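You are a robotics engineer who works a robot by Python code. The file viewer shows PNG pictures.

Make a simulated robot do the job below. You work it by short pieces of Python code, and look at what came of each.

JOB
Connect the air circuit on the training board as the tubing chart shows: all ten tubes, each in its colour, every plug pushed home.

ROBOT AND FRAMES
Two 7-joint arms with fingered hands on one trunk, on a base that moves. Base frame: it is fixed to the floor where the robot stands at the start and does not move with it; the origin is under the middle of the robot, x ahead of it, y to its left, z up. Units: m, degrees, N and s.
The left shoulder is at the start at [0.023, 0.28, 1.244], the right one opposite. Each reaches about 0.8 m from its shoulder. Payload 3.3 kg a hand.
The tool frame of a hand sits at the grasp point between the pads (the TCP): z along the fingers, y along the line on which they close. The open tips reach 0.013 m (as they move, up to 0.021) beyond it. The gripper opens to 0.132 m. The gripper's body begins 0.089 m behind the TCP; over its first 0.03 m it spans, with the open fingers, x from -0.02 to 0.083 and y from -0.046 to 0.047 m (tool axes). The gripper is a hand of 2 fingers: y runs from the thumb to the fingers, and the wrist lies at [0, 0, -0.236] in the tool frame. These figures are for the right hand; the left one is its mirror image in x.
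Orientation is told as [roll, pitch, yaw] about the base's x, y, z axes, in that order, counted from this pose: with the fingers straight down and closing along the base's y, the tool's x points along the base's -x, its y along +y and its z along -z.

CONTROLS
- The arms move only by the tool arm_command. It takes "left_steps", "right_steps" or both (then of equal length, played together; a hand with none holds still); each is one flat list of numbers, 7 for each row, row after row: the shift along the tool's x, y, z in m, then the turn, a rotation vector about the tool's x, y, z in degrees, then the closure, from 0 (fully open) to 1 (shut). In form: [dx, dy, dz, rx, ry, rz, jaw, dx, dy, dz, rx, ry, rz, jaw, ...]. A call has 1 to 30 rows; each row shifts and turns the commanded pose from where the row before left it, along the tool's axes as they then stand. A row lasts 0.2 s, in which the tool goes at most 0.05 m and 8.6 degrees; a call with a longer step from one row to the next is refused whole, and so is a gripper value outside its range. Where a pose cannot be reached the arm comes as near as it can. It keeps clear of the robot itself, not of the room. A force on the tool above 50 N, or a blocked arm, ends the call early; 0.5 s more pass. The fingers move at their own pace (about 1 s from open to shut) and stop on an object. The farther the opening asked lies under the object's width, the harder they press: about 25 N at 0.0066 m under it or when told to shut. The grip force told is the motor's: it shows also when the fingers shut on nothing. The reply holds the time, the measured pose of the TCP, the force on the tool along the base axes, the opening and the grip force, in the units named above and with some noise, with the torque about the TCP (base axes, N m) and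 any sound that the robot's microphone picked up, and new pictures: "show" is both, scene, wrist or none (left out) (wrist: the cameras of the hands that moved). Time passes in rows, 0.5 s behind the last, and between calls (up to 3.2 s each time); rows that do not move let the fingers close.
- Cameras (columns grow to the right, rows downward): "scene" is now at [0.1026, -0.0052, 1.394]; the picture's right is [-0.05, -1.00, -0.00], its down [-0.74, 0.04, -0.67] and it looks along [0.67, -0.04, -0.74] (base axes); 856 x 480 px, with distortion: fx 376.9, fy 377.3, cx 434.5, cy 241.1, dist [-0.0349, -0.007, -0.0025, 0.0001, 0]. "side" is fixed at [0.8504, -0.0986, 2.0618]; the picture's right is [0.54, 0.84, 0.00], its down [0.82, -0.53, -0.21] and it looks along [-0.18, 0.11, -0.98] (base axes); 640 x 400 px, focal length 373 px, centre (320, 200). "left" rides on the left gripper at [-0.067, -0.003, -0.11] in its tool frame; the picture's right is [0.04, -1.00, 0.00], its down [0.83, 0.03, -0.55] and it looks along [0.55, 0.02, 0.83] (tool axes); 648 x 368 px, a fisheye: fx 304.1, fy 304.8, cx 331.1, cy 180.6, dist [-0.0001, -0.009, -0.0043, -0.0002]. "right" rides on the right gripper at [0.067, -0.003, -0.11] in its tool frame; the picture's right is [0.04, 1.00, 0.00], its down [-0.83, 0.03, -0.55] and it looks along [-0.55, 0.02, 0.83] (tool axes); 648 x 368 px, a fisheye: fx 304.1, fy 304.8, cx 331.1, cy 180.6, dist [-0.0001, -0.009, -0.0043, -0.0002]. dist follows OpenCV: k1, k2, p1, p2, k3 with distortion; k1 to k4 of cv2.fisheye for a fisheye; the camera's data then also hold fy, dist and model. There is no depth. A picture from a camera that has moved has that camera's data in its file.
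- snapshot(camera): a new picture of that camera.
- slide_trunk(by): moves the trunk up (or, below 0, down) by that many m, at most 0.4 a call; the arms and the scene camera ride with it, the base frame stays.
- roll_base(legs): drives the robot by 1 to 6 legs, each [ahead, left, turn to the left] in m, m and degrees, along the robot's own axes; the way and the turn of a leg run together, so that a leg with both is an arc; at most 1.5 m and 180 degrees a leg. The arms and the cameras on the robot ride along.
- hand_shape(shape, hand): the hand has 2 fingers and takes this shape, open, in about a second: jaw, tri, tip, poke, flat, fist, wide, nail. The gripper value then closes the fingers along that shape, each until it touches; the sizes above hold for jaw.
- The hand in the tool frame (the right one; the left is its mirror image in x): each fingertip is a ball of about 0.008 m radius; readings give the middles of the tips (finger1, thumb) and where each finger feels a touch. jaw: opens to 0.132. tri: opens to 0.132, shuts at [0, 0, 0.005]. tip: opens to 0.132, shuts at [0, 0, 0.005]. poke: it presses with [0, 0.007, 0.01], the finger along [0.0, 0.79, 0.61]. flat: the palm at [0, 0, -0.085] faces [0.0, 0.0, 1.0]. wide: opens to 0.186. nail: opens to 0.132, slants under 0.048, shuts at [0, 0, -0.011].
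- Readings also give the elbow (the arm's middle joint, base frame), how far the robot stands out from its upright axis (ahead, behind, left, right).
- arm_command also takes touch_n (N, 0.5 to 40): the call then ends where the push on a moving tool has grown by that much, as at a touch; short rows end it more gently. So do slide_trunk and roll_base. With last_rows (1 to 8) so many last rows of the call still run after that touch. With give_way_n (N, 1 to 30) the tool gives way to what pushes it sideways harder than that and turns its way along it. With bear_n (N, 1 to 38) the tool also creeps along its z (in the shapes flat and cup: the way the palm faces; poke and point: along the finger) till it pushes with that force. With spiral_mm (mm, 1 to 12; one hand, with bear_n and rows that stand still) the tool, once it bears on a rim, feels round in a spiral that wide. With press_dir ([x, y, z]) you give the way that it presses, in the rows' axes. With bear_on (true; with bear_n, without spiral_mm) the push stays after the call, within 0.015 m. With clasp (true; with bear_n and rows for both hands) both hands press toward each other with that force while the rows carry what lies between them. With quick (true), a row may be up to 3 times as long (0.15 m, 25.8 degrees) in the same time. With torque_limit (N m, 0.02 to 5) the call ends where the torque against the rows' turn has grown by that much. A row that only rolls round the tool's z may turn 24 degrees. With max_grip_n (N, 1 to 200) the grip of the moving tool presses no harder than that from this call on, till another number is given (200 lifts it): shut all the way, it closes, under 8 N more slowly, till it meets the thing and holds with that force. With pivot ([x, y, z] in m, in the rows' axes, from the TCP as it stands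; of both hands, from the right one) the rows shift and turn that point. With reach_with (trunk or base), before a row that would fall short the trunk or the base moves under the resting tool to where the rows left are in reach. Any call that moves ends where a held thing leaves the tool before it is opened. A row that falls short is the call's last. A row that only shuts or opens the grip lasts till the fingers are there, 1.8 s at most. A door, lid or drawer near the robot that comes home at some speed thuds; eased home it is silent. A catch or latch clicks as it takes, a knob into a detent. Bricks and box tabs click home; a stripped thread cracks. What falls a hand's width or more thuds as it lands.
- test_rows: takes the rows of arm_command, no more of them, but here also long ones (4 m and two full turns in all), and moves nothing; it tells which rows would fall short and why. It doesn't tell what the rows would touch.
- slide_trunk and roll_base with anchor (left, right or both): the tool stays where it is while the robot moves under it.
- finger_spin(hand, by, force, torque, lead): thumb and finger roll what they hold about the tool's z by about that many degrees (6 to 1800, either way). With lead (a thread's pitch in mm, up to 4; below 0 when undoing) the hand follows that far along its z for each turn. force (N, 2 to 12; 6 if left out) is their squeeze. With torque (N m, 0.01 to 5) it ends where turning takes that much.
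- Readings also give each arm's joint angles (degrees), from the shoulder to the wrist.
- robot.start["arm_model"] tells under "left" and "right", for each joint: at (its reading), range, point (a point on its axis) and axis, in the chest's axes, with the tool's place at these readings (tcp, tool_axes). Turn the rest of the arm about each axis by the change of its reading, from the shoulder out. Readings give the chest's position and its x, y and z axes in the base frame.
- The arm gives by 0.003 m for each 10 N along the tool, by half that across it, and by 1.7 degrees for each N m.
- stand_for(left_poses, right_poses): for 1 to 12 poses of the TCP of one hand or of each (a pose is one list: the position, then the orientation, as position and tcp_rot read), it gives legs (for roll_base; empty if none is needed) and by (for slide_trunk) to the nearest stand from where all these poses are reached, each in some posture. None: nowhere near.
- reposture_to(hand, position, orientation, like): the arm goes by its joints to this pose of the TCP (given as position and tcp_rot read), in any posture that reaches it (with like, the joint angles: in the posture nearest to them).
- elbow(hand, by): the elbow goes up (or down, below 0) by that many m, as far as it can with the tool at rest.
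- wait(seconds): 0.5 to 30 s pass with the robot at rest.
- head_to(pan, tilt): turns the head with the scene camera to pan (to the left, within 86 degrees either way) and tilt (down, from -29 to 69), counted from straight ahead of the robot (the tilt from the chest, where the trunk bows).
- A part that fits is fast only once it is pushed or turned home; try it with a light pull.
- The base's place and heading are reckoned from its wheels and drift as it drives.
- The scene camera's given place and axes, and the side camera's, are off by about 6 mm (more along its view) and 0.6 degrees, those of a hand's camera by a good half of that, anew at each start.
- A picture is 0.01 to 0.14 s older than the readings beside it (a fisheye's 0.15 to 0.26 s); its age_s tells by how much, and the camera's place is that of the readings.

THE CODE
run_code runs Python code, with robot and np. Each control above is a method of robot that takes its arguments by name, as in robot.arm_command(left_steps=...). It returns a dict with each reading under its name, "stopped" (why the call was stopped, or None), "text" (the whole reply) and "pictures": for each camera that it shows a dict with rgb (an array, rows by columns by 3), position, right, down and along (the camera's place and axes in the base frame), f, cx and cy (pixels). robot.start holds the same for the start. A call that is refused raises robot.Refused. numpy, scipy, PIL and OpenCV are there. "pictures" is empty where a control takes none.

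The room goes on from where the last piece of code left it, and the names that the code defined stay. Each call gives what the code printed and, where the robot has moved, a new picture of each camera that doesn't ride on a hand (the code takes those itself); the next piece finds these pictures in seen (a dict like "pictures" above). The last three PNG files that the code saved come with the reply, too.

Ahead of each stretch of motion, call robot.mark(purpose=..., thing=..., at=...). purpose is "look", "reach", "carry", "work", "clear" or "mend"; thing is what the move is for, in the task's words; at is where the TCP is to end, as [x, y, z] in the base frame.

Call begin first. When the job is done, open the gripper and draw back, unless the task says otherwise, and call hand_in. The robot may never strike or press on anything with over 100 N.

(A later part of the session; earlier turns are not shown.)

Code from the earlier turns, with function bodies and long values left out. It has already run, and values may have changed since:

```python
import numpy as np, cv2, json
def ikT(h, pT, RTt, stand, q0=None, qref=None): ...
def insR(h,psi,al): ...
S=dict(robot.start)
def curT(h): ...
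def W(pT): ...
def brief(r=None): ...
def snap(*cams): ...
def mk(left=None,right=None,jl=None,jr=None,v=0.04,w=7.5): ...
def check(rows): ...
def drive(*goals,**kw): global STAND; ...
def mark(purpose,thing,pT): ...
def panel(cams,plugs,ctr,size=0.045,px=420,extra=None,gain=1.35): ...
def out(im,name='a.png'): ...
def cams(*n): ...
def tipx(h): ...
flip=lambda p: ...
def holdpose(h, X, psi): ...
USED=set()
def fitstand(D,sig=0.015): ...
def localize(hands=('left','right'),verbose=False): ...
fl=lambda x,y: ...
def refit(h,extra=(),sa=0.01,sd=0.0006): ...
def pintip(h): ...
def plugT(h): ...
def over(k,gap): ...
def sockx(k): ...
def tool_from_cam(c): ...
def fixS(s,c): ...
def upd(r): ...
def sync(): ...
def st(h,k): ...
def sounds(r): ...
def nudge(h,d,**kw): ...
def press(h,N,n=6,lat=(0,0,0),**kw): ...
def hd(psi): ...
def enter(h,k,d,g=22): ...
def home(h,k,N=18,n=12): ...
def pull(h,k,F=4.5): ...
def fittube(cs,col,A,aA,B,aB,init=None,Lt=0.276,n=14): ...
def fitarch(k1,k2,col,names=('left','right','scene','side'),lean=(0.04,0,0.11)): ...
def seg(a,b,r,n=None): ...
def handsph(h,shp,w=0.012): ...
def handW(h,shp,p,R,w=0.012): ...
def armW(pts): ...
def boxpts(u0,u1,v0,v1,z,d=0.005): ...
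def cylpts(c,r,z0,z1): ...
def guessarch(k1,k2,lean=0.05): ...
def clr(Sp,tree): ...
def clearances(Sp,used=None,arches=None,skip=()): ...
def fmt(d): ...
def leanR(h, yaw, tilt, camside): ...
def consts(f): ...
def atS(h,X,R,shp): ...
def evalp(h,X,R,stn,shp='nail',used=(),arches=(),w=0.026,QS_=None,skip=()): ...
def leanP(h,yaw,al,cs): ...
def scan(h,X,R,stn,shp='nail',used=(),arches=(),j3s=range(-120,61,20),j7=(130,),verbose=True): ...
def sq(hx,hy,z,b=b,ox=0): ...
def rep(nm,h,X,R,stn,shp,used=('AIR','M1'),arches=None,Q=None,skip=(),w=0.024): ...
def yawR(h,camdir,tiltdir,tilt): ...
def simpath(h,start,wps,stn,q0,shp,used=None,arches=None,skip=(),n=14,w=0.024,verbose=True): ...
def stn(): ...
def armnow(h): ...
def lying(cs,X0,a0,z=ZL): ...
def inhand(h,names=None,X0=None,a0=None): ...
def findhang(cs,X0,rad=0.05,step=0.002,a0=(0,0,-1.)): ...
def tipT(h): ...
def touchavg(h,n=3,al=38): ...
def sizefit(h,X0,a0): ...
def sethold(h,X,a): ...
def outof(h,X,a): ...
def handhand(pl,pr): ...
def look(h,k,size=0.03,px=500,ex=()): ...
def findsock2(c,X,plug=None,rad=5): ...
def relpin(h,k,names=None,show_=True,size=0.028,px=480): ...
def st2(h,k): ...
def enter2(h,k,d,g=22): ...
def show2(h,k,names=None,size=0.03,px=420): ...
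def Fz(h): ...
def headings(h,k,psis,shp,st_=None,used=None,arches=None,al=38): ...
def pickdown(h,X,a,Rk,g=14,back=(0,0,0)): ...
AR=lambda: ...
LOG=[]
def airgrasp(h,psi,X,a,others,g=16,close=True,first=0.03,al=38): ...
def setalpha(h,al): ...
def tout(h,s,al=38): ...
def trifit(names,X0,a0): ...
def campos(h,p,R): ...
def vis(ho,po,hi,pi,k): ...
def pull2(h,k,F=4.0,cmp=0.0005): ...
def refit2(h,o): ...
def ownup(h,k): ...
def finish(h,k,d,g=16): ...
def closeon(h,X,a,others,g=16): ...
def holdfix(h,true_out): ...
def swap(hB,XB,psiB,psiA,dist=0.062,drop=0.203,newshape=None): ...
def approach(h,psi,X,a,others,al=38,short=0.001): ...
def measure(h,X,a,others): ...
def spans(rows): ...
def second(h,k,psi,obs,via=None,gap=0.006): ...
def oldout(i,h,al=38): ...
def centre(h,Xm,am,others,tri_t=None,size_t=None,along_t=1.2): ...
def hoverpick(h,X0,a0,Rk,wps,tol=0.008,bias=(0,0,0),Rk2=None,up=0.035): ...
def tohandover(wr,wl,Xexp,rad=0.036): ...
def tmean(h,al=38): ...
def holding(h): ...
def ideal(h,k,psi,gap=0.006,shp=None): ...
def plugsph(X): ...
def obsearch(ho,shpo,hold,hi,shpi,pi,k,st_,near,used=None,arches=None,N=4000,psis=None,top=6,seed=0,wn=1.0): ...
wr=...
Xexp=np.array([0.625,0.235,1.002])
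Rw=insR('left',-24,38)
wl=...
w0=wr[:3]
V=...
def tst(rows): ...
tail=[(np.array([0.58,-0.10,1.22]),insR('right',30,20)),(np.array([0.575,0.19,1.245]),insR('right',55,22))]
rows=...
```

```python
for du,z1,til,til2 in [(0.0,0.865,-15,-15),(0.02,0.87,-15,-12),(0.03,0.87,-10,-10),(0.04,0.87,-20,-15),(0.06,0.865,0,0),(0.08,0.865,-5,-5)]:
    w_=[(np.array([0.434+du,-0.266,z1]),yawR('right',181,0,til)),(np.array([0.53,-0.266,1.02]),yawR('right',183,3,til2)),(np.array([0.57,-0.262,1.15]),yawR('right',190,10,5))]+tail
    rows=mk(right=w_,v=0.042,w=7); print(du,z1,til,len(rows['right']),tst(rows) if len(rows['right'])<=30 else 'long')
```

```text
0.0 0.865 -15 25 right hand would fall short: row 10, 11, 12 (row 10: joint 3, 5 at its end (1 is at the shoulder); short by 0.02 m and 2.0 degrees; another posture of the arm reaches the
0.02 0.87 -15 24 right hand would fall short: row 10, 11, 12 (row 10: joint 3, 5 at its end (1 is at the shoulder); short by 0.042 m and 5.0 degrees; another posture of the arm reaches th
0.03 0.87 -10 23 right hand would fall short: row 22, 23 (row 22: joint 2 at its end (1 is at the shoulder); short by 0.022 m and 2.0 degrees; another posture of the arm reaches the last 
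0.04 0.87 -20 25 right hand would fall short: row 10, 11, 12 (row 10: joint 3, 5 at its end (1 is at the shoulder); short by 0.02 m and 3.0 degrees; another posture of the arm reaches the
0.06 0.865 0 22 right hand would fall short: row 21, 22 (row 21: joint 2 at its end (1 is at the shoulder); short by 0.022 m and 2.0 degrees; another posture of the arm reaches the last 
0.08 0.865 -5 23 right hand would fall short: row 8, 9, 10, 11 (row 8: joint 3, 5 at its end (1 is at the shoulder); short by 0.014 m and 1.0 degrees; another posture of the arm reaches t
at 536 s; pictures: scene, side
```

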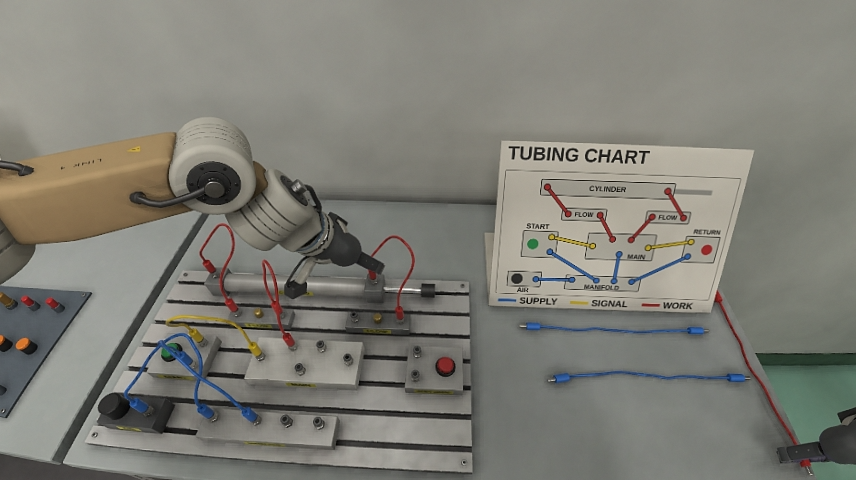

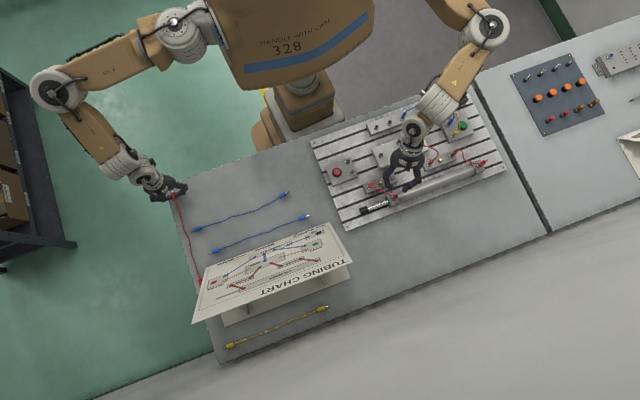

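```python
import itertools
tail=[(np.array([0.59,-0.10,1.22]),insR('right',30,22)),(np.array([0.575,0.19,1.245]),insR('right',55,22))]
good=[]
for (du,z1,til),(u2,z2,t2),(u3,t3) in itertools.product([(0.02,0.87,-15),(0.04,0.87,-12),(0.06,0.87,-8)],[(0.55,1.0,5),(0.56,1.0,15),(0.58,1.02,10)],[(0.60,14),(0.60,26)]):
    w_=[(np.array([0.434+du,-0.266,z1]),yawR('right',181,0,til)),(np.array([u2,-0.266,z2]),yawR('right',183,3,t2)),(np.array([u3,-0.255,1.15]),yawR('right',190,10,t3))]+tail
    rows=mk(right=w_,v=0.042,w=7); t_=tst(rows) if len(rows['right'])<=30 else 'long'; print(du,z1,til,'|',u2,z2,t2,'|',u3,t3,len(rows['right']),t_[28:130] if 'short' in t_ else t_)
```

```text
0.02 0.87 -15 | 0.55 1.0 5 | 0.6 14 24  row 12 (row 12: joint 3, 5 at its end (1 is at the shoulder); short by 0.031 m and 4.0 degrees; anoth
0.02 0.87 -15 | 0.55 1.0 5 | 0.6 26 24  row 10, 11, 12 (row 10: joint 5 at its end (1 is at the shoulder); short by 0.027 m and 4.0 degrees; 
0.02 0.87 -15 | 0.56 1.0 15 | 0.6 14 25  row 12 (row 12: joint 3, 5 at its end (1 is at the shoulder); short by 0.011 m and 1.0 degrees; anoth
0.02 0.87 -15 | 0.56 1.0 15 | 0.6 26 25  row 24, 25 (row 24: joint 2 at its end (1 is at the shoulder); short by 0.021 m and 2.0 degrees; anot
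0.02 0.87 -15 | 0.58 1.02 10 | 0.6 14 24  row 12 (row 12: joint 3, 5 at its end (1 is at the shoulder); short by 0.018 m and 2.0 degrees; anoth
0.02 0.87 -15 | 0.58 1.02 10 | 0.6 26 24  row 11, 12 (row 11: joint 3, 5 at its end (1 is at the shoulder); short by 0.02 m and 3.0 degrees; an
0.04 0.87 -12 | 0.55 1.0 5 | 0.6 14 23  row 11 (row 11: joint 3, 5 at its end (1 is at the shoulder); short by 0.031 m and 3.0 degrees; anoth
0.04 0.87 -12 | 0.55 1.0 5 | 0.6 26 23  row 9, 10, 11 (row 9: joint 3, 5 at its end (1 is at the shoulder); short by 0.008 m and 2.0 degrees;
0.04 0.87 -12 | 0.56 1.0 15 | 0.6 14 24  row 23, 24 (row 23: joint 2 at its end (1 is at the shoulder); short by 0.02 m and 2.0 degrees; anoth
0.04 0.87 -12 | 0.56 1.0 15 | 0.6 26 24  row 23, 24 (row 23: joint 2 at its end (1 is at the shoulder); short by 0.021 m and 2.0 degrees; anot
0.04 0.87 -12 | 0.58 1.02 10 | 0.6 14 23  row 11, 12 (row 11: joint 3, 5 at its end (1 is at the shoulder); short by 0.011 m and 1.0 degrees; a
0.04 0.87 -12 | 0.58 1.02 10 | 0.6 26 24  row 10, 11, 12 (row 10: joint 5 at its end (1 is at the shoulder); short by 0.007 m and 1.0 degrees; 
0.06 0.87 -8 | 0.55 1.0 5 | 0.6 14 23  row 10, 11 (row 10: joint 3, 5 at its end (1 is at the shoulder); short by 0.01 m and 1.0 degrees; an
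0.06 0.87 -8 | 0.55 1.0 5 | 0.6 26 23  row 9, 10 (row 9: joint 3, 5 at its end (1 is at the shoulder); short by 0.034 m and 5.0 degrees; ano
0.06 0.87 -8 | 0.56 1.0 15 | 0.6 14 23  row 9, 22, 23 (row 9: joint 5 at its end (1 is at the shoulder); short by 0.018 m and 1.0 degrees; an
0.06 0.87 -8 | 0.56 1.0 15 | 0.6 26 23  row 22, 23 (row 22: joint 2 at its end (1 is at the shoulder); short by 0.022 m and 2.0 degrees; anot
0.06 0.87 -8 | 0.58 1.02 10 | 0.6 14 23  row 11 (row 11: joint 3, 5 at its end (1 is at the shoulder); short by 0.03 m and 4.0 degrees; anothe
0.06 0.87 -8 | 0.58 1.02 10 | 0.6 26 23  row 9, 10, 11 (row 9: joint 5 at its end (1 is at the shoulder); short by 0.006 m and 1.0 degrees; an
at 536 s; pictures: scene, side
```

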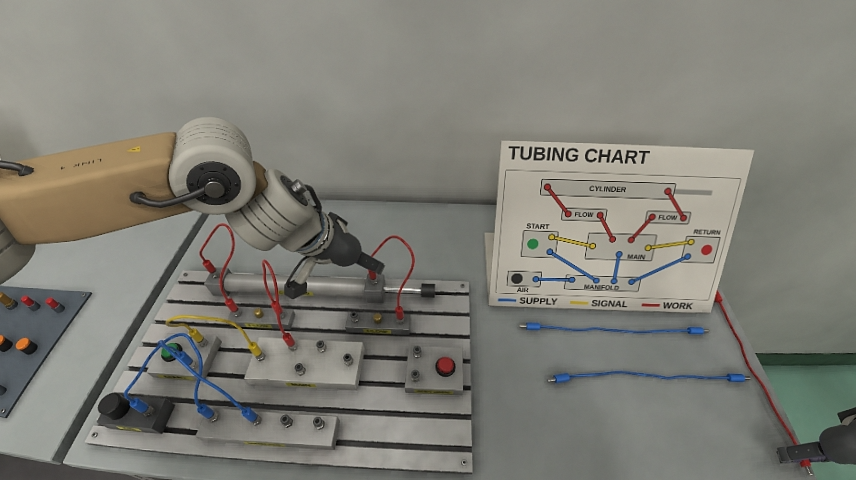

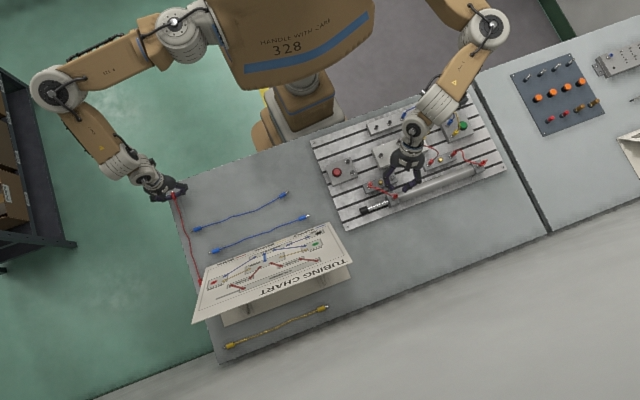

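```python
st_=stn()
for X in [(0.52,-0.265,0.95),(0.56,-0.265,1.03),(0.59,-0.26,1.10),(0.60,-0.25,1.16)]:
    print(X)
    for td,til in [(0,0),(0,15),(45,15),(45,25),(90,15),(90,25),(120,20),(70,32)]:
        R=yawR('right',200,td,til); best=None
        q,e,er,pts=ikT('right',np.array(X),R,st_,q0=[110,60,-110,100,-60,0,10],qref=[110,55,-110,100,-55,0,10])
        print('  ',td,til,'e%.3f'%e,np.round(q).astype(int))
```

```text
(0.52, -0.265, 0.95)
   0 0 e0.000 [  99   83 -115   94  -73    0   -4]
   0 15 e0.000 [  94   98 -111  108  -59   -9   -7]
   45 15 e0.000 [  95   95 -111   94  -61    8  -14]
   45 25 e0.000 [  93  100 -114   92  -51   17  -20]
   90 15 e0.000 [  97   82 -116   77  -71   20  -19]
   90 25 e0.000 [  95   77 -122   62  -69   38  -29]
   120 20 e0.000 [  98   67 -129   58  -75   36  -26]
   70 32 e0.000 [  89   87 -117   69  -57   41  -28]
(0.56, -0.265, 1.03)
   0 0 e0.000 [ 122   75 -127   86  -84    8   -5]
   0 15 e0.000 [ 107   92 -102  104  -79   -4   -4]
   45 15 e0.000 [ 109   88 -106   88  -81   10  -14]
   45 25 e0.000 [ 103   95 -102   88  -73   17  -19]
   90 15 e0.000 [ 116   74 -124   67  -84   25  -23]
   90 25 e0.000 [ 114   67 -138   52  -80   48  -34]
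   120 20 e0.000 [ 109   53 -147   43  -84   53  -35]
   70 32 e0.000 [ 110   81 -120   60  -79   40  -35]
(0.59, -0.26, 1.1)
   0 0 e0.000 [ 137   62 -143   78  -84   22   -7]
   0 15 e0.000 [ 155   81 -144   98  -84    5   -1]
   45 15 e0.000 [ 144   77 -138   81  -84   19  -13]
   45 25 e0.000 [ 152   86 -139   81  -84   20  -18]
   90 15 e0.000 [ 131   60 -146   59  -84   42  -24]
   90 25 e0.009 [ 125   60 -147   50  -84   53  -32]
   120 20 e0.020 [ 124   55 -147   55  -84   46  -24]
   70 32 e0.000 [ 128   69 -140   51  -84   51  -36]
(0.6, -0.25, 1.16)
   0 0 e0.017 [ 143   55 -147   77  -84   28   -5]
   0 15 e0.007 [ 159   70 -147   93  -84   14    1]
   45 15 e0.006 [ 152   67 -147   78  -84   29  -11]
   45 25 e0.006 [ 159   75 -147   78  -84   28  -15]
   90 15 e0.022 [ 140   58 -147   66  -84   40  -16]
   90 25 e0.026 [ 140   62 -147   63  -84   46  -21]
   120 20 e0.053 [ 127   49 -147   54  -84   50  -21]
   70 32 e0.012 [ 142   67 -147   58  -84   51  -28]
at 536 s; pictures: none, as the robot has not moved
```

```python
def margin(X,st_,verbose=False):
    best=(-99,)
    for td,til in [(0,10),(0,22),(0,35),(25,22),(25,35),(25,45),(50,22),(50,35),(-20,25)]:
        R=yawR('right',200,td,til)
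        q,e,er,pts=ikT('right',np.array(X),R,st_,q0=[140,60,-130,90,-70,10,0],qref=[130,55,-125,95,-65,10,0])
        if q[1]>88: continue
        m=(min(q[2]+147,170-q[0])+ (q[4]+84))-e*1e3
        if m>best[0]: best=(round(m),td,til,np.round(q).astype(int))
    return best
for s_ in (stn(),(0.12,0.26,5,1.3154),(0.15,0.24,-8,1.3154)):
    print(np.round(s_,2))
    for X in [(0.58,-0.26,1.12),(0.58,-0.23,1.135),(0.58,-0.18,1.16),(0.58,-0.10,1.19),(0.58,0.0,1.22)]:
        print('  ',X,margin(X,s_))
print(robot.stand_for(right_poses=[list(W(np.array([0.58,-0.1,1.62])))+[0,0,0]]))
```

```text
[0.19 0.27 5.32 1.32]
   (0.58, -0.26, 1.12) (-8, 50, 22, array([ 154,   78, -147,   77,  -84,   26,  -18]))
   (0.58, -0.23, 1.135) (-7, 0, 10, array([ 156,   70, -147,   99,  -84,   15,    7]))
   (0.58, -0.18, 1.16) (3, 0, 10, array([ 158,   65, -144,  108,  -84,   19,   19]))
   (0.58, -0.1, 1.19) (19, 50, 22, array([ 151,   73, -123,  113,  -84,   26,   27]))
   (0.58, 0.0, 1.22) (42, 50, 35, array([ 142,   75, -107,  129,  -71,   23,   50]))
[0.12 0.26 5.   1.32]
   (0.58, -0.26, 1.12) (31, 50, 35, array([ 126,   74, -126,   59,  -73,   39,  -24]))
   (0.58, -0.23, 1.135) (45, 0, 35, array([ 130,   88, -112,  110,  -74,   -8,    5]))
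   (0.58, -0.18, 1.16) (46, 25, 35, array([ 133,   85, -112,  105,  -74,    8,    8]))
   (0.58, -0.1, 1.19) (56, 25, 45, array([ 133,   87, -109,  124,  -65,    1,   25]))
   (0.58, 0.0, 1.22) (56, 50, 35, array([ 133,   64, -109,  111,  -65,   21,   41]))
[ 0.15  0.24 -8.    1.32]
   (0.58, -0.26, 1.12) (72, 25, 45, array([ 116,   77, -116,   94,  -43,   16,   -4]))
   (0.58, -0.23, 1.135) (71, 25, 45, array([ 118,   77, -115,  100,  -45,   12,    1]))
   (0.58, -0.18, 1.16) (70, 25, 45, array([ 121,   74, -113,  109,  -48,    7,   12]))
   (0.58, -0.1, 1.19) (70, 25, 45, array([ 125,   66, -110,  119,  -51,    0,   30]))
   (0.58, 0.0, 1.22) (71, 25, 45, array([ 128,   48, -106,  125,  -54,   -5,   52]))
{'stopped': None, 'text': 'legs: None\nby: None', 'legs': None, 'by': None, 'pictures': {}}
at 536 s; pictures: scene, side
```

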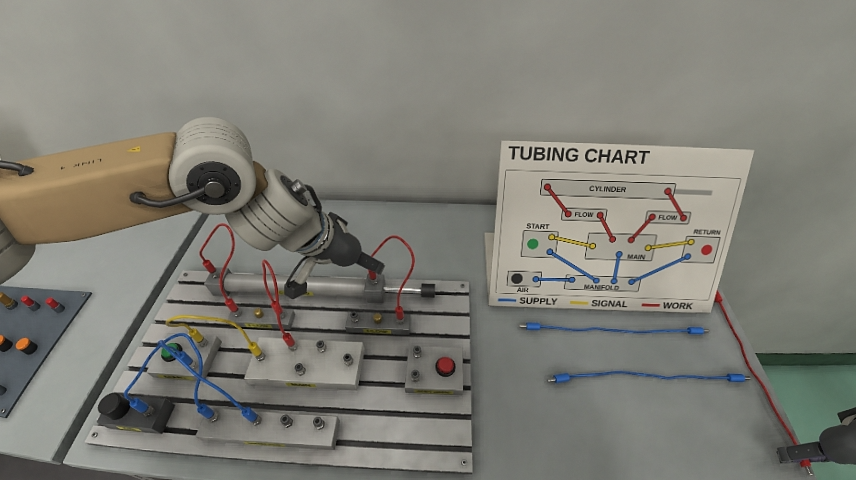

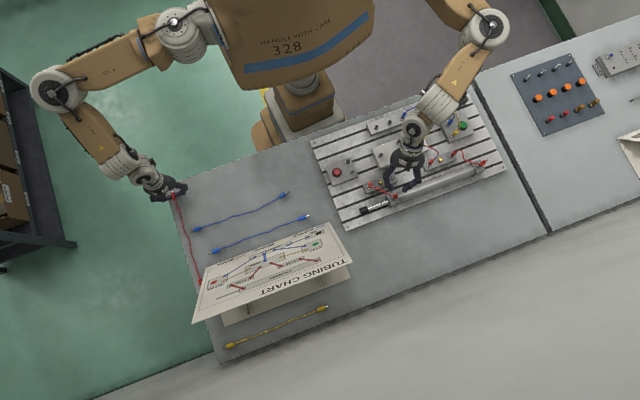

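```python
for st_ in ((0.12,0.28,5.3,1.3154),(0.11,0.275,8,1.3154)):
    print('stand',np.round(st_,2))
    headings('left','FRi',[-10,0],'jaw',st_); headings('right','MArr',[70,80,88],'nail',st_)
    o2=obsearch('left','jaw',False,'right','nail',ideal('right','MArr',78),'MArr',st_,over('FRi',0.05),used=list(USED)+['FRi'],arches=AR()+[guessarch('FRi','MArr',0.03)],top=3)
    for X in [(0.58,-0.26,1.12),(0.58,-0.18,1.16)]: print('  ',X,margin(X,st_))
    for h in ('left','right'): print(h,'now',np.round(ikT(h,*curT(h),st_,q0=S[h+'_joint angles'],qref=S[h+'_joint angles'])[0]))
```

```text
stand [0.12 0.28 5.3  1.32]
left FRi -10 e0.000 [ 56  18 -75  83 -43 -52  13] | H board 14 plugs 36 tubes 25 | A tubes 82 chart 335
left FRi 0 e0.000 [ 56  14 -75  80 -47 -60  24] | H board 14 plugs 31 tubes 34 | A tubes 96 chart 320
right MArr 70 e0.000 [ 62 -13 -79  42 -41 -16 -31] | H board 21 plugs 13 tubes 37 | A tubes 88 chart 239
right MArr 80 e0.000 [ 69 -18 -93  30 -40   5 -30] | H board 21 plugs 17 tubes 40 | A tubes 68 chart 221
right MArr 88 e0.000 [  73  -23 -121   23  -27   29  -14] | H board 21 plugs 20 tubes 42 | A tubes 52 chart 206
X [0.473 0.387 0.961] psi -32 al 48 dist 0.22 bear 0 dep 21 hh 27 cl 63 vis 25 7 11 [ 37  39 -73 129 -22 -61 -17]
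X [0.458 0.373 0.969] psi -43 al 42 dist 0.23 bear -0 dep 26 hh 33 cl 75 vis 32 3 10 [ 58  36 -82 129 -51 -50  14]
X [0.507 0.477 1.014] psi -28 al 40 dist 0.24 bear -25 dep 38 hh 30 cl 51 vis 26 2 8 [ 78  48 -89 131 -57 -40  35]
99 candidates
   (0.58, -0.26, 1.12) (31, 0, 22, array([ 133,   77, -121,   85,  -79,    3,   -8]))
   (0.58, -0.18, 1.16) (45, 25, 35, array([ 133,   87, -111,  101,  -75,    9,    3]))
left now [ 84.   7. -95.  57. -53. -10.  14.]
right now [  77.   84. -116.   90.  -45.   -3.   11.]
stand [0.11 0.28 8.   1.32]
left FRi -10 e0.000 [ 57  14 -75  76 -41 -49   8] | H board 14 plugs 36 tubes 25 | A tubes 82 chart 335
left FRi 0 e0.000 [ 58  10 -75  74 -43 -56  18] | H board 14 plugs 31 tubes 34 | A tubes 96 chart 320
right MArr 70 e0.000 [ 63 -11 -79  43 -41 -16 -30] | H board 21 plugs 13 tubes 37 | A tubes 88 chart 239
right MArr 80 e0.000 [ 69 -15 -91  31 -41   4 -31] | H board 21 plugs 17 tubes 40 | A tubes 68 chart 221
right MArr 88 e0.000 [  73  -20 -119   24  -28   28  -16] | H board 21 plugs 20 tubes 42 | A tubes 52 chart 206
X [0.473 0.387 0.961] psi -32 al 48 dist 0.22 bear 0 dep 21 hh 27 cl 63 vis 25 7 11 [ 41  37 -73 125 -28 -57 -13]
X [0.507 0.486 1.012] psi -18 al 48 dist 0.24 bear -21 dep 33 hh 32 cl 42 vis 33 4 9 [ 60  48 -78 131 -49 -55  24]
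X [0.488 0.455 1.006] psi -31 al 48 dist 0.24 bear -19 dep 31 hh 29 cl 53 vis 30 4 9 [ 54  50 -73 131 -42 -46   6]
99 candidates
   (0.58, -0.26, 1.12) (29, 0, 22, array([ 134,   81, -120,   86,  -82,    1,   -8]))
   (0.58, -0.18, 1.16) (37, 0, 35, array([ 135,   87, -110,  115,  -82,   -8,   15]))
left now [ 85.  -1. -98.  45. -51.  -3.  10.]
right now [  76.   87. -116.   91.  -44.   -3.   12.]
at 536 s; pictures: none, as the robot has not moved
```

```python
mark('carry','red tube',curT('right')[0])
r=drive((0.12,0.29,6),anchor='both'); snap('scene','left','right'); localize(); brief(); print(tout('right',S,90),stn())
out(panel(cams('right','left'),[],tipT('right'),size=0.06,px=300)[:,:300])
```

```text
base [0.117 0.294 6.215] None
scene inliers 6 of 6 shift [ 1.1 -0.8] 0.18
with hands [ 0.  -0.2] -0.15
t 538.1 stopped: None
left T [0.6832 0.3966 0.9808] z [ 0.43 -0.23 -0.87] F [-0.8, 0.8, 0.0] w 0.0224 g 0.0 q [ 84   5 -95  56 -53 -11  14]
right T [ 0.4316 -0.2678  0.8591] z [ 0.11 -0.   -0.99] F [1.0, 0.6, 0.1] w 0.0077 g 13.9 q [  82   86 -122   90  -44   -2   10]
out [0.5 2.7] al [0.6 1.1] apart 22.5 g 13.9 (np.float64(0.11593477101148932), np.float64(0.2946197673518222), np.float64(6.186315276313439), 1.3144)
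at 538 s; pictures: scene, side, a.png
```

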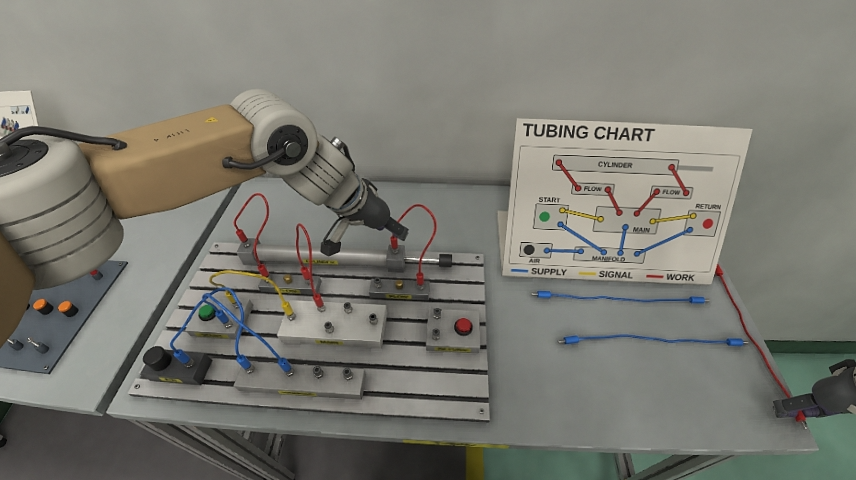

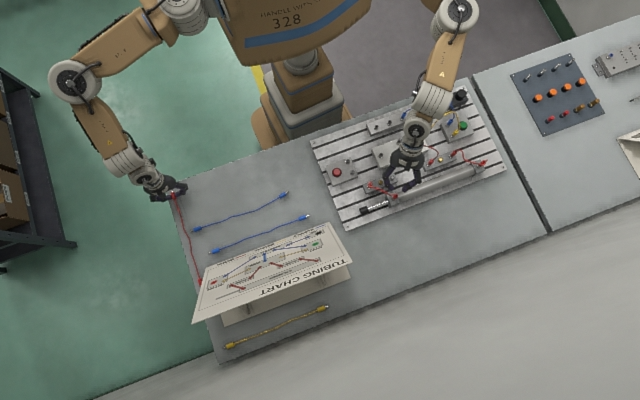

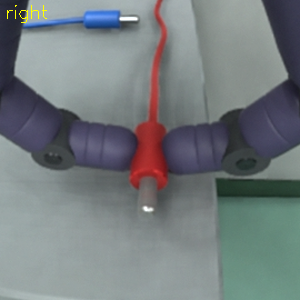

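```python
tail=[(np.array([0.575,-0.10,1.215]),insR('right',30,22)),(np.array([0.54,0.21,1.245]),insR('right',55,22))]
for (u1,z1,t1),(u2,z2,t2),(u3,t3) in itertools.product([(0.46,0.92,5),(0.475,0.91,2)],[(0.52,1.02,8),(0.54,1.02,12)],[(0.575,16),(0.59,20)]):
    w_=[(np.array([u1,-0.267,z1]),yawR('right',181,0,t1)),(np.array([u2,-0.267,z2]),yawR('right',183,10,t2)),(np.array([u3,-0.255,1.135]),yawR('right',192,15,t3))]+tail
    rows=mk(right=w_,v=0.032,w=6.5); t_=tst(rows) if len(rows['right'])<=30 else 'long'; print(u1,z1,t1,'|',u2,z2,t2,'|',u3,t3,len(rows['right']),t_[28:130] if 'short' in t_ else t_)
```

```text
0.46 0.92 5 | 0.52 1.02 8 | 0.575 16 27 every row is in reach
0.46 0.92 5 | 0.52 1.02 8 | 0.59 20 28 every row is in reach
0.46 0.92 5 | 0.54 1.02 12 | 0.575 16 27 every row is in reach
0.46 0.92 5 | 0.54 1.02 12 | 0.59 20 28 every row is in reach
0.475 0.91 2 | 0.52 1.02 8 | 0.575 16 27 every row is in reach
0.475 0.91 2 | 0.52 1.02 8 | 0.59 20 28 every row is in reach
0.475 0.91 2 | 0.54 1.02 12 | 0.575 16 27 every row is in reach
0.475 0.91 2 | 0.54 1.02 12 | 0.59 20 28 every row is in reach
at 538 s; pictures: scene, side
```

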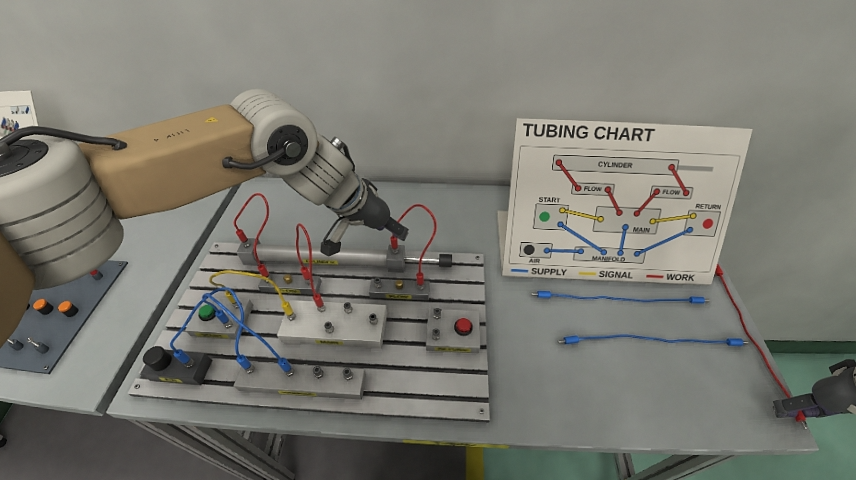

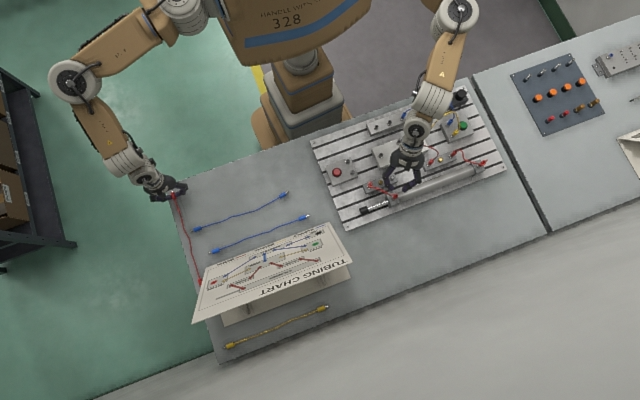

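```python
wr=[(np.array([0.46,-0.267,0.92]),yawR('right',181,0,5)),(np.array([0.52,-0.267,1.02]),yawR('right',183,10,8)),(np.array([0.57,-0.257,1.138]),yawR('right',192,15,16)),(np.array([0.57,-0.10,1.215]),insR('right',30,22)),(np.array([0.525,0.21,1.245]),insR('right',55,22))]
Xexp=np.array([0.575,0.255,1.002]); Rw=insR('left',-18,38)
wl=[(np.array([0.66,0.408,1.02]),insR('left',-26,31)),(np.array([0.60,0.39,1.04]),insR('left',-22,35)),(np.array([0.535,0.33,1.025]),Rw),(atS('left',Xexp-0.065*hd(-18),Rw,'jaw'),Rw)]
q=simpath('left',curT('left'),wl,stn(),S['left_joint angles'],'jaw',list(USED),AR(),n=6,w=0.022)
rows=mk(right=wr,left=wl,v=0.026,w=6.5); r=check(rows)
if 'every row' in r['text']:
    Xh,ah=tohandover(wr,wl,Xexp); brief()
```

```text
[0.683 0.397 0.981] e0.000 [ 80   2 -83  50 -58 -17   4] | H wall 283 chart 204 board 67 plugs 26 tubes 15 | A wall 342 chart 314 board 237 plugs 198 tubes 97
[0.656 0.408 1.023] e0.000 [ 79  11 -74  70 -67 -27  15] | H wall 311 chart 234 board 110 plugs 75 tubes 47 | A wall 377 chart 356 board 275 plugs 234 tubes 137
[0.606 0.393 1.04 ] e0.000 [ 79  14 -76  91 -74 -35  37] | H wall 362 chart 250 board 136 plugs 113 tubes 59 | A wall 436 chart 392 board 286 plugs 256 tubes 178
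[0.563 0.363 1.035] e0.000 [ 83  10 -86 102 -77 -40  60] | H wall 405 chart 253 board 135 plugs 119 tubes 85 | A wall 484 chart 408 board 277 plugs 255 tubes 202
[0.53  0.323 1.023] e0.000 [ 87  -1 -95 103 -78 -42  77] | H wall 438 chart 247 board 121 plugs 110 tubes 99 | A wall 511 chart 411 board 269 plugs 258 tubes 214
[0.51  0.276 1.006] e0.000 [ 86 -11 -98  97 -78 -43  81] | H wall 458 chart 235 board 100 plugs 94 tubes 119 | A wall 516 chart 402 board 265 plugs 259 tubes 220
33 rows: every row is in reach
left fingertips at the last pose, as now bent (base frame): [[0.553, 0.144, 1.001], [0.571, 0.177, 1.002]]
right fingertips at the last pose, as now bent (base frame): [[0.549, 0.099, 1.257], [0.565, 0.082, 1.257]]
33 rows: every row is in reach
left fingertips at the last pose, as now bent (base frame): [[0.553, 0.144, 1.001], [0.571, 0.177, 1.002]]
right fingertips at the last pose, as now bent (base frame): [[0.549, 0.099, 1.257], [0.565, 0.082, 1.257]]
out [-0.5  2.5] al [0.2 0.9] apart 22.4 g 13.2
[0.5626 0.2667 0.9996] [-0.0261 -0.0163 -0.9995]
t 550.5 stopped: None
left T [0.5101 0.278  1.0043] z [ 0.59 -0.19 -0.79] F [-0.8, 0.6, 0.5] w 0.0224 g 0.1 q [  92  -12 -105  101  -73  -40   88]
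right T [0.5247 0.2132 1.2462] z [ 0.22  0.31 -0.93] F [-0.3, -0.5, -0.8] w 0.007 g 13.2 q [ 138   27 -105  109  -63   29   42]
at 550 s; pictures: scene, side, b.png
```

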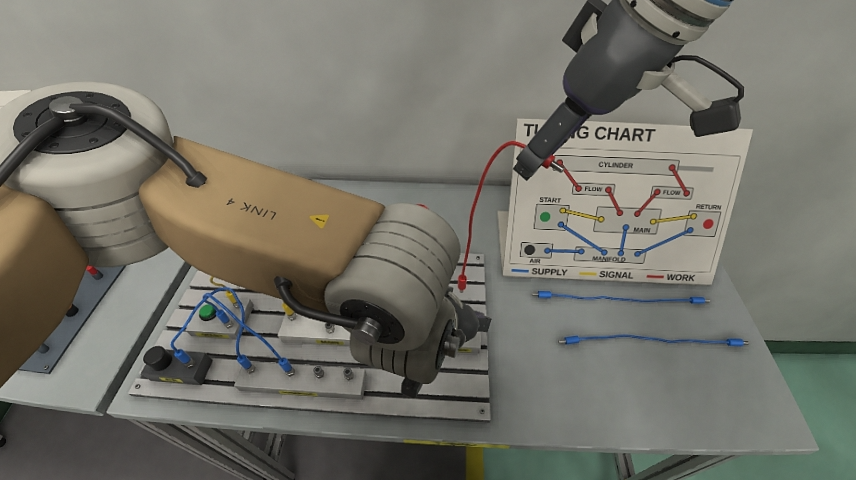

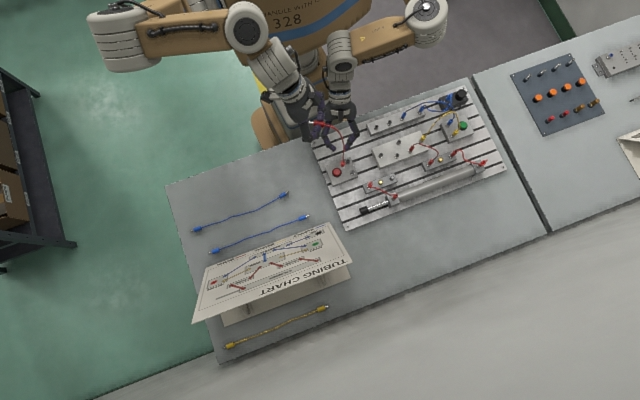

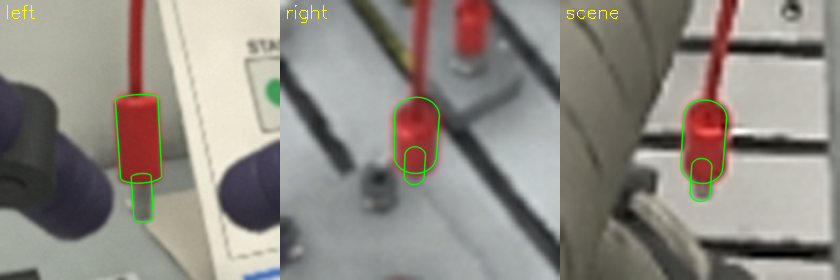

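```python
Xm,am=approach('left',-18,Xh,ah,('right',),short=0.001)
```

```text
left plug vs tips mm: out 1.0 along 2.2 side 0.2 | alpha 38.0 side 0.1
multi 1.0 tri 0.9 size 0.7 | along 2.1 side 0.2
at 553 s; pictures: scene, side, a.png
```

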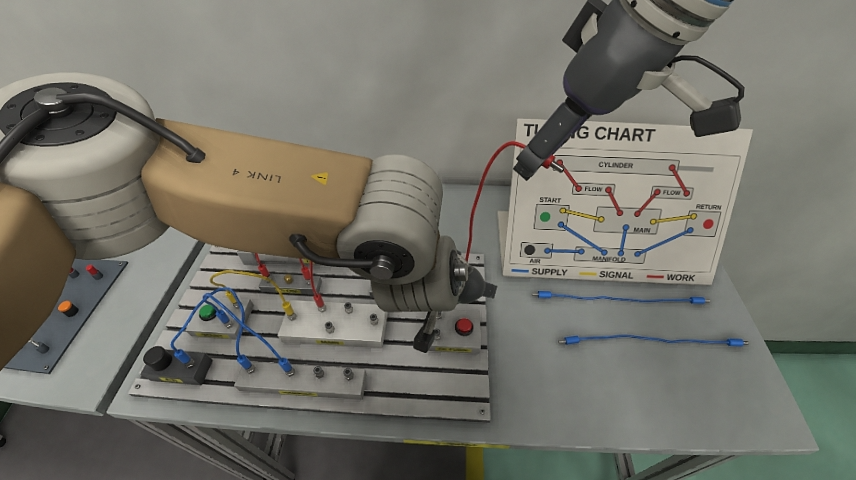

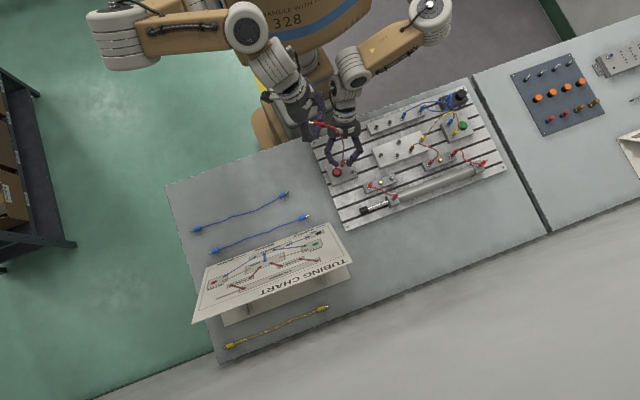

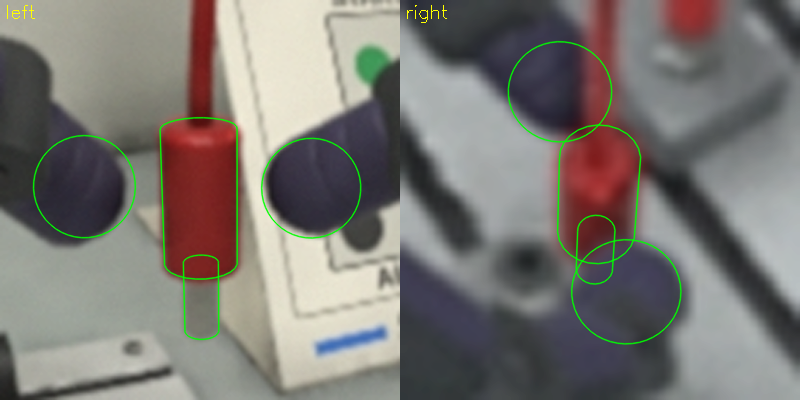

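```python
m=closeon('left',Xm,am,('right',)); print(m,tout('left',S),LOG[-1])
out(panel(cams('left','right'),[plugT('left')],plugT('left')[0],size=0.032,px=400,extra=tipx('left')))
```

```text
left touch out [[-0.1, -1.4], [-1.1, -0.4]] mean -0.7 apart 23.3 g 16.0
closed: out -0.4 along 1.3 side -0.1
left HOLD [-0.0007 -0.0007  0.0053] [-0.615 -0.001  0.788]
-0.7295543564096401 out [-1.1 -0.4] al [-0.6 -0.5] apart 23.3 g 16.0 ('left', 'red', 'jaw', 1.1, 0.7, -0.4, -0.7)
at 555 s; pictures: scene, side, a.png
```

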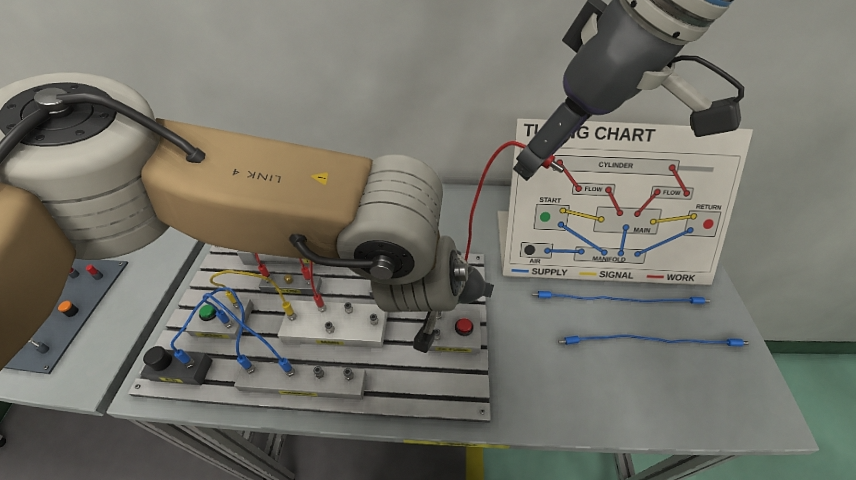

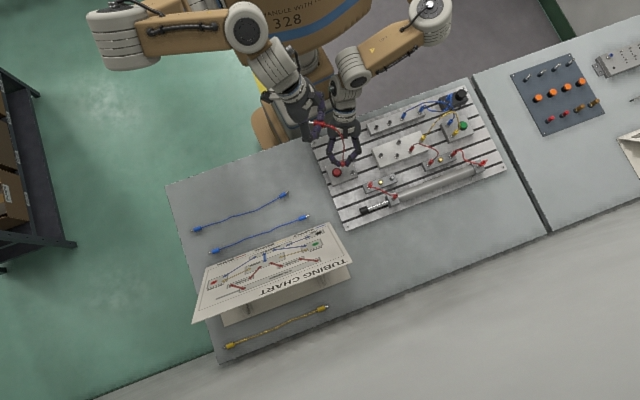

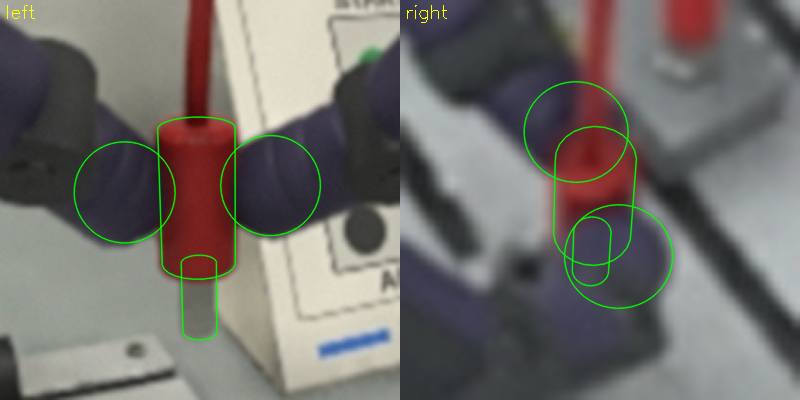

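```python
holdfix('left',m*1.8)
res=swap('left',(0.57,0.315,1.21),-18,70)
if res: Xh,ah=res
brief()
```

```text
left HOLD [-0.0012 -0.0007  0.0045] [-0.615 -0.001  0.788]
hh [np.float64(0.076), np.float64(0.104)]
13 rows: every row is in reach
left fingertips at the last pose, as now bent (base frame): [[0.62, 0.176, 1.211], [0.631, 0.197, 1.212]]
right fingertips at the last pose, as now bent (base frame): [[0.582, 0.138, 1.007], [0.601, 0.126, 1.007]]
out [-0.3 -0.2] al [-0.5  0.3] apart 23.3 g 15.9 | out [1.1 2.5] al [-0.1  0.3] apart 22.4 g 13.7
[0.5516 0.2652 0.9997] [-0.0171 -0.0309 -0.9994] tips [0.544  0.2559 1.0076]
t 562.5 stopped: None
left T [0.5667 0.3142 1.2153] z [ 0.59 -0.18 -0.79] F [-0.6, 0.2, -0.6] w 0.0099 g 16.4 q [124   0 -95  98 -71  -5  77]
right T [0.5467 0.2625 0.9988] z [ 0.21  0.58 -0.79] F [-0.2, -0.5, 0.1] w 0.0306 g 0.1 q [  95   32 -117  109  -27  -10    6]
at 563 s; pictures: scene, side, a.png
```

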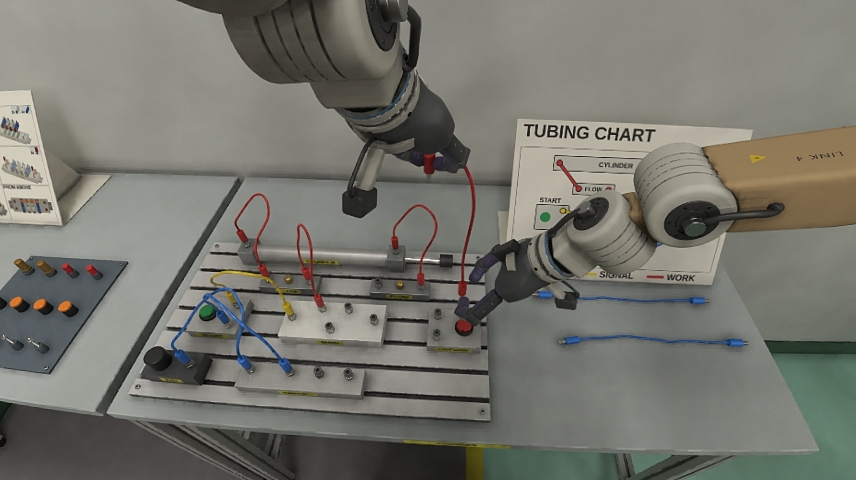

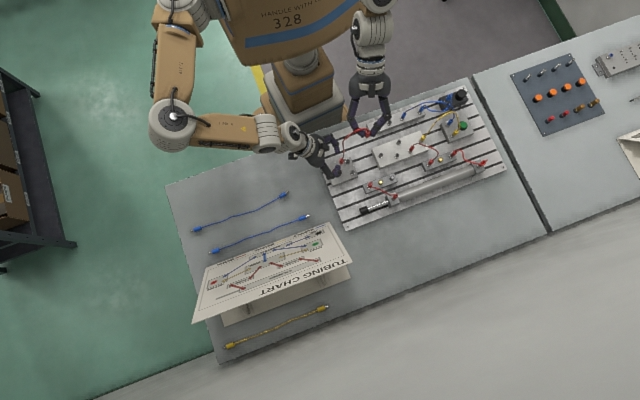

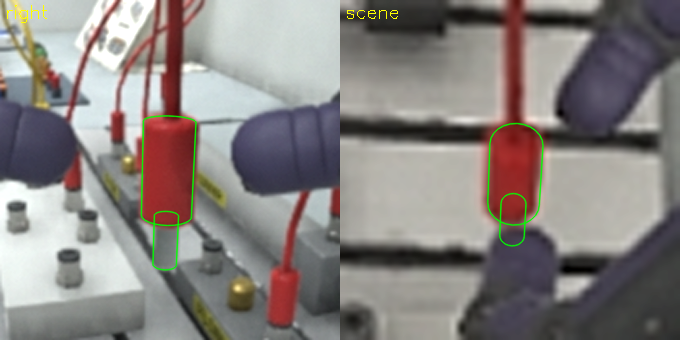

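```python
Xm,am=approach('right',70,Xh,ah,('scene',),short=-0.0005)
```

```text
right plug vs tips mm: out 0.1 along 0.2 side -0.3 | alpha 37.9 side 0.3
multi 0.1 tri 0.7 size -1.9 | along -0.4 side -0.4
at 564 s; pictures: scene, side, a.png
```

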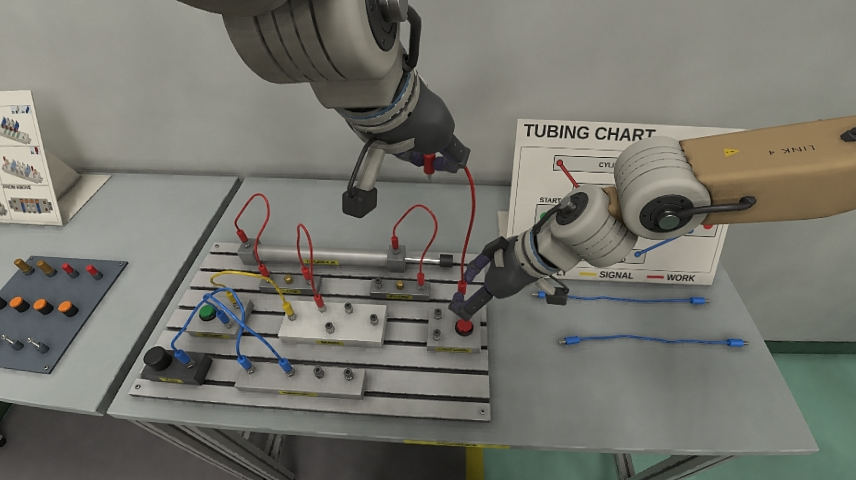

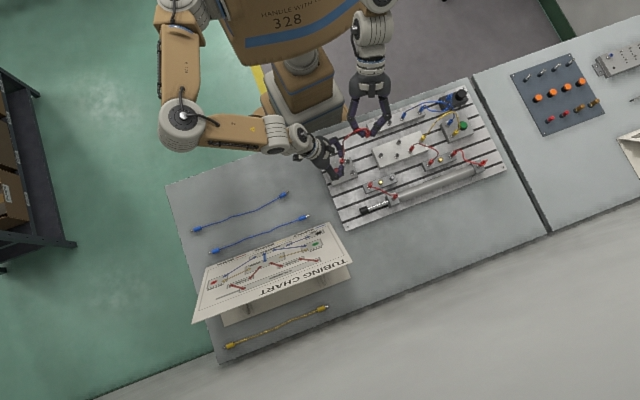

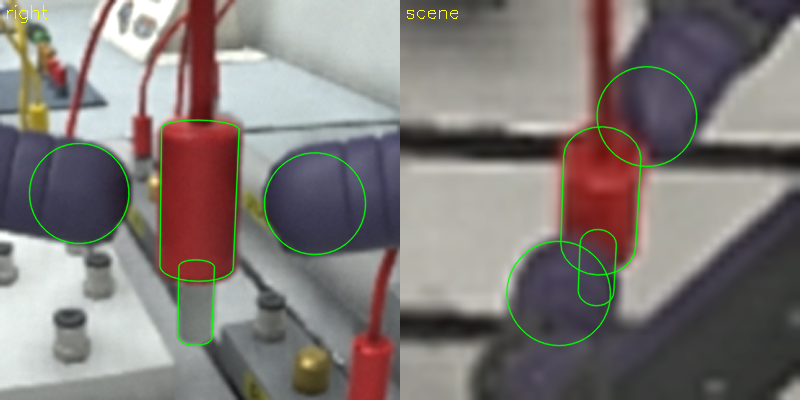

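```python
m=closeon('right',Xm,am,('scene',)); print(m,tout('right',S),LOG[-1]); holdfix('right',m*1.8 if m<0 else m*1.0)
print(tout('left',S))
pi=holdpose('left',over('FRi',0.006),-8)
o1=obsearch('right','nail',True,'left','jaw',pi,'FRi',stn(),np.array([0.55,0.36,0.98]),top=6,N=8000,psis=(55,100))
```

```text
right touch out [[1.3, 1.8], [1.2, 0.1]] mean 1.1 apart 24.1 g 15.4
closed: out 0.3 along 0.2 side 0.5
right HOLD [-0.0003 -0.0006 -0.0111] [ 0.613 -0.005  0.79 ]
1.1193183790249508 out [1.2 0.1] al [3.2 4. ] apart 24.1 g 15.4 ('right', 'red', 'nail', 0.1, -1.9, 0.3, 1.1)
right HOLD [-0.0008 -0.0006 -0.0104] [ 0.613 -0.005  0.79 ]
out [-1.6 -0.6] al [-1.1  0.6] apart 23.3 g 16.3
X [0.551 0.333 0.99 ] psi 97 al 38 dist 0.24 bear 71 dep 31 hh 38 cl 29 vis 21 6 26 [ 78  17 -89  76 -52  10 -33]
X [0.548 0.332 0.985] psi 92 al 38 dist 0.25 bear 68 dep 29 hh 39 cl 33 vis 17 7 29 [ 75  19 -87  81 -52   3 -28]
X [0.539 0.338 0.981] psi 92 al 38 dist 0.24 bear 66 dep 29 hh 35 cl 40 vis 19 7 31 [ 74  19 -87  82 -51   2 -28]
X [0.521 0.352 0.961] psi 97 al 38 dist 0.22 bear 62 dep 26 hh 26 cl 52 vis 21 8 34 [ 72  15 -87  78 -51   3 -34]
X [0.516 0.34  0.965] psi 96 al 38 dist 0.24 bear 61 dep 25 hh 41 cl 52 vis 19 9 34 [ 72  19 -87  84 -51   1 -31]
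X [0.55  0.328 1.003] psi 99 al 38 dist 0.25 bear 73 dep 33 hh 40 cl 34 vis 26 5 24 [ 80  18 -90  76 -53  13 -33]
131 candidates
at 566 s; pictures: scene, side
```

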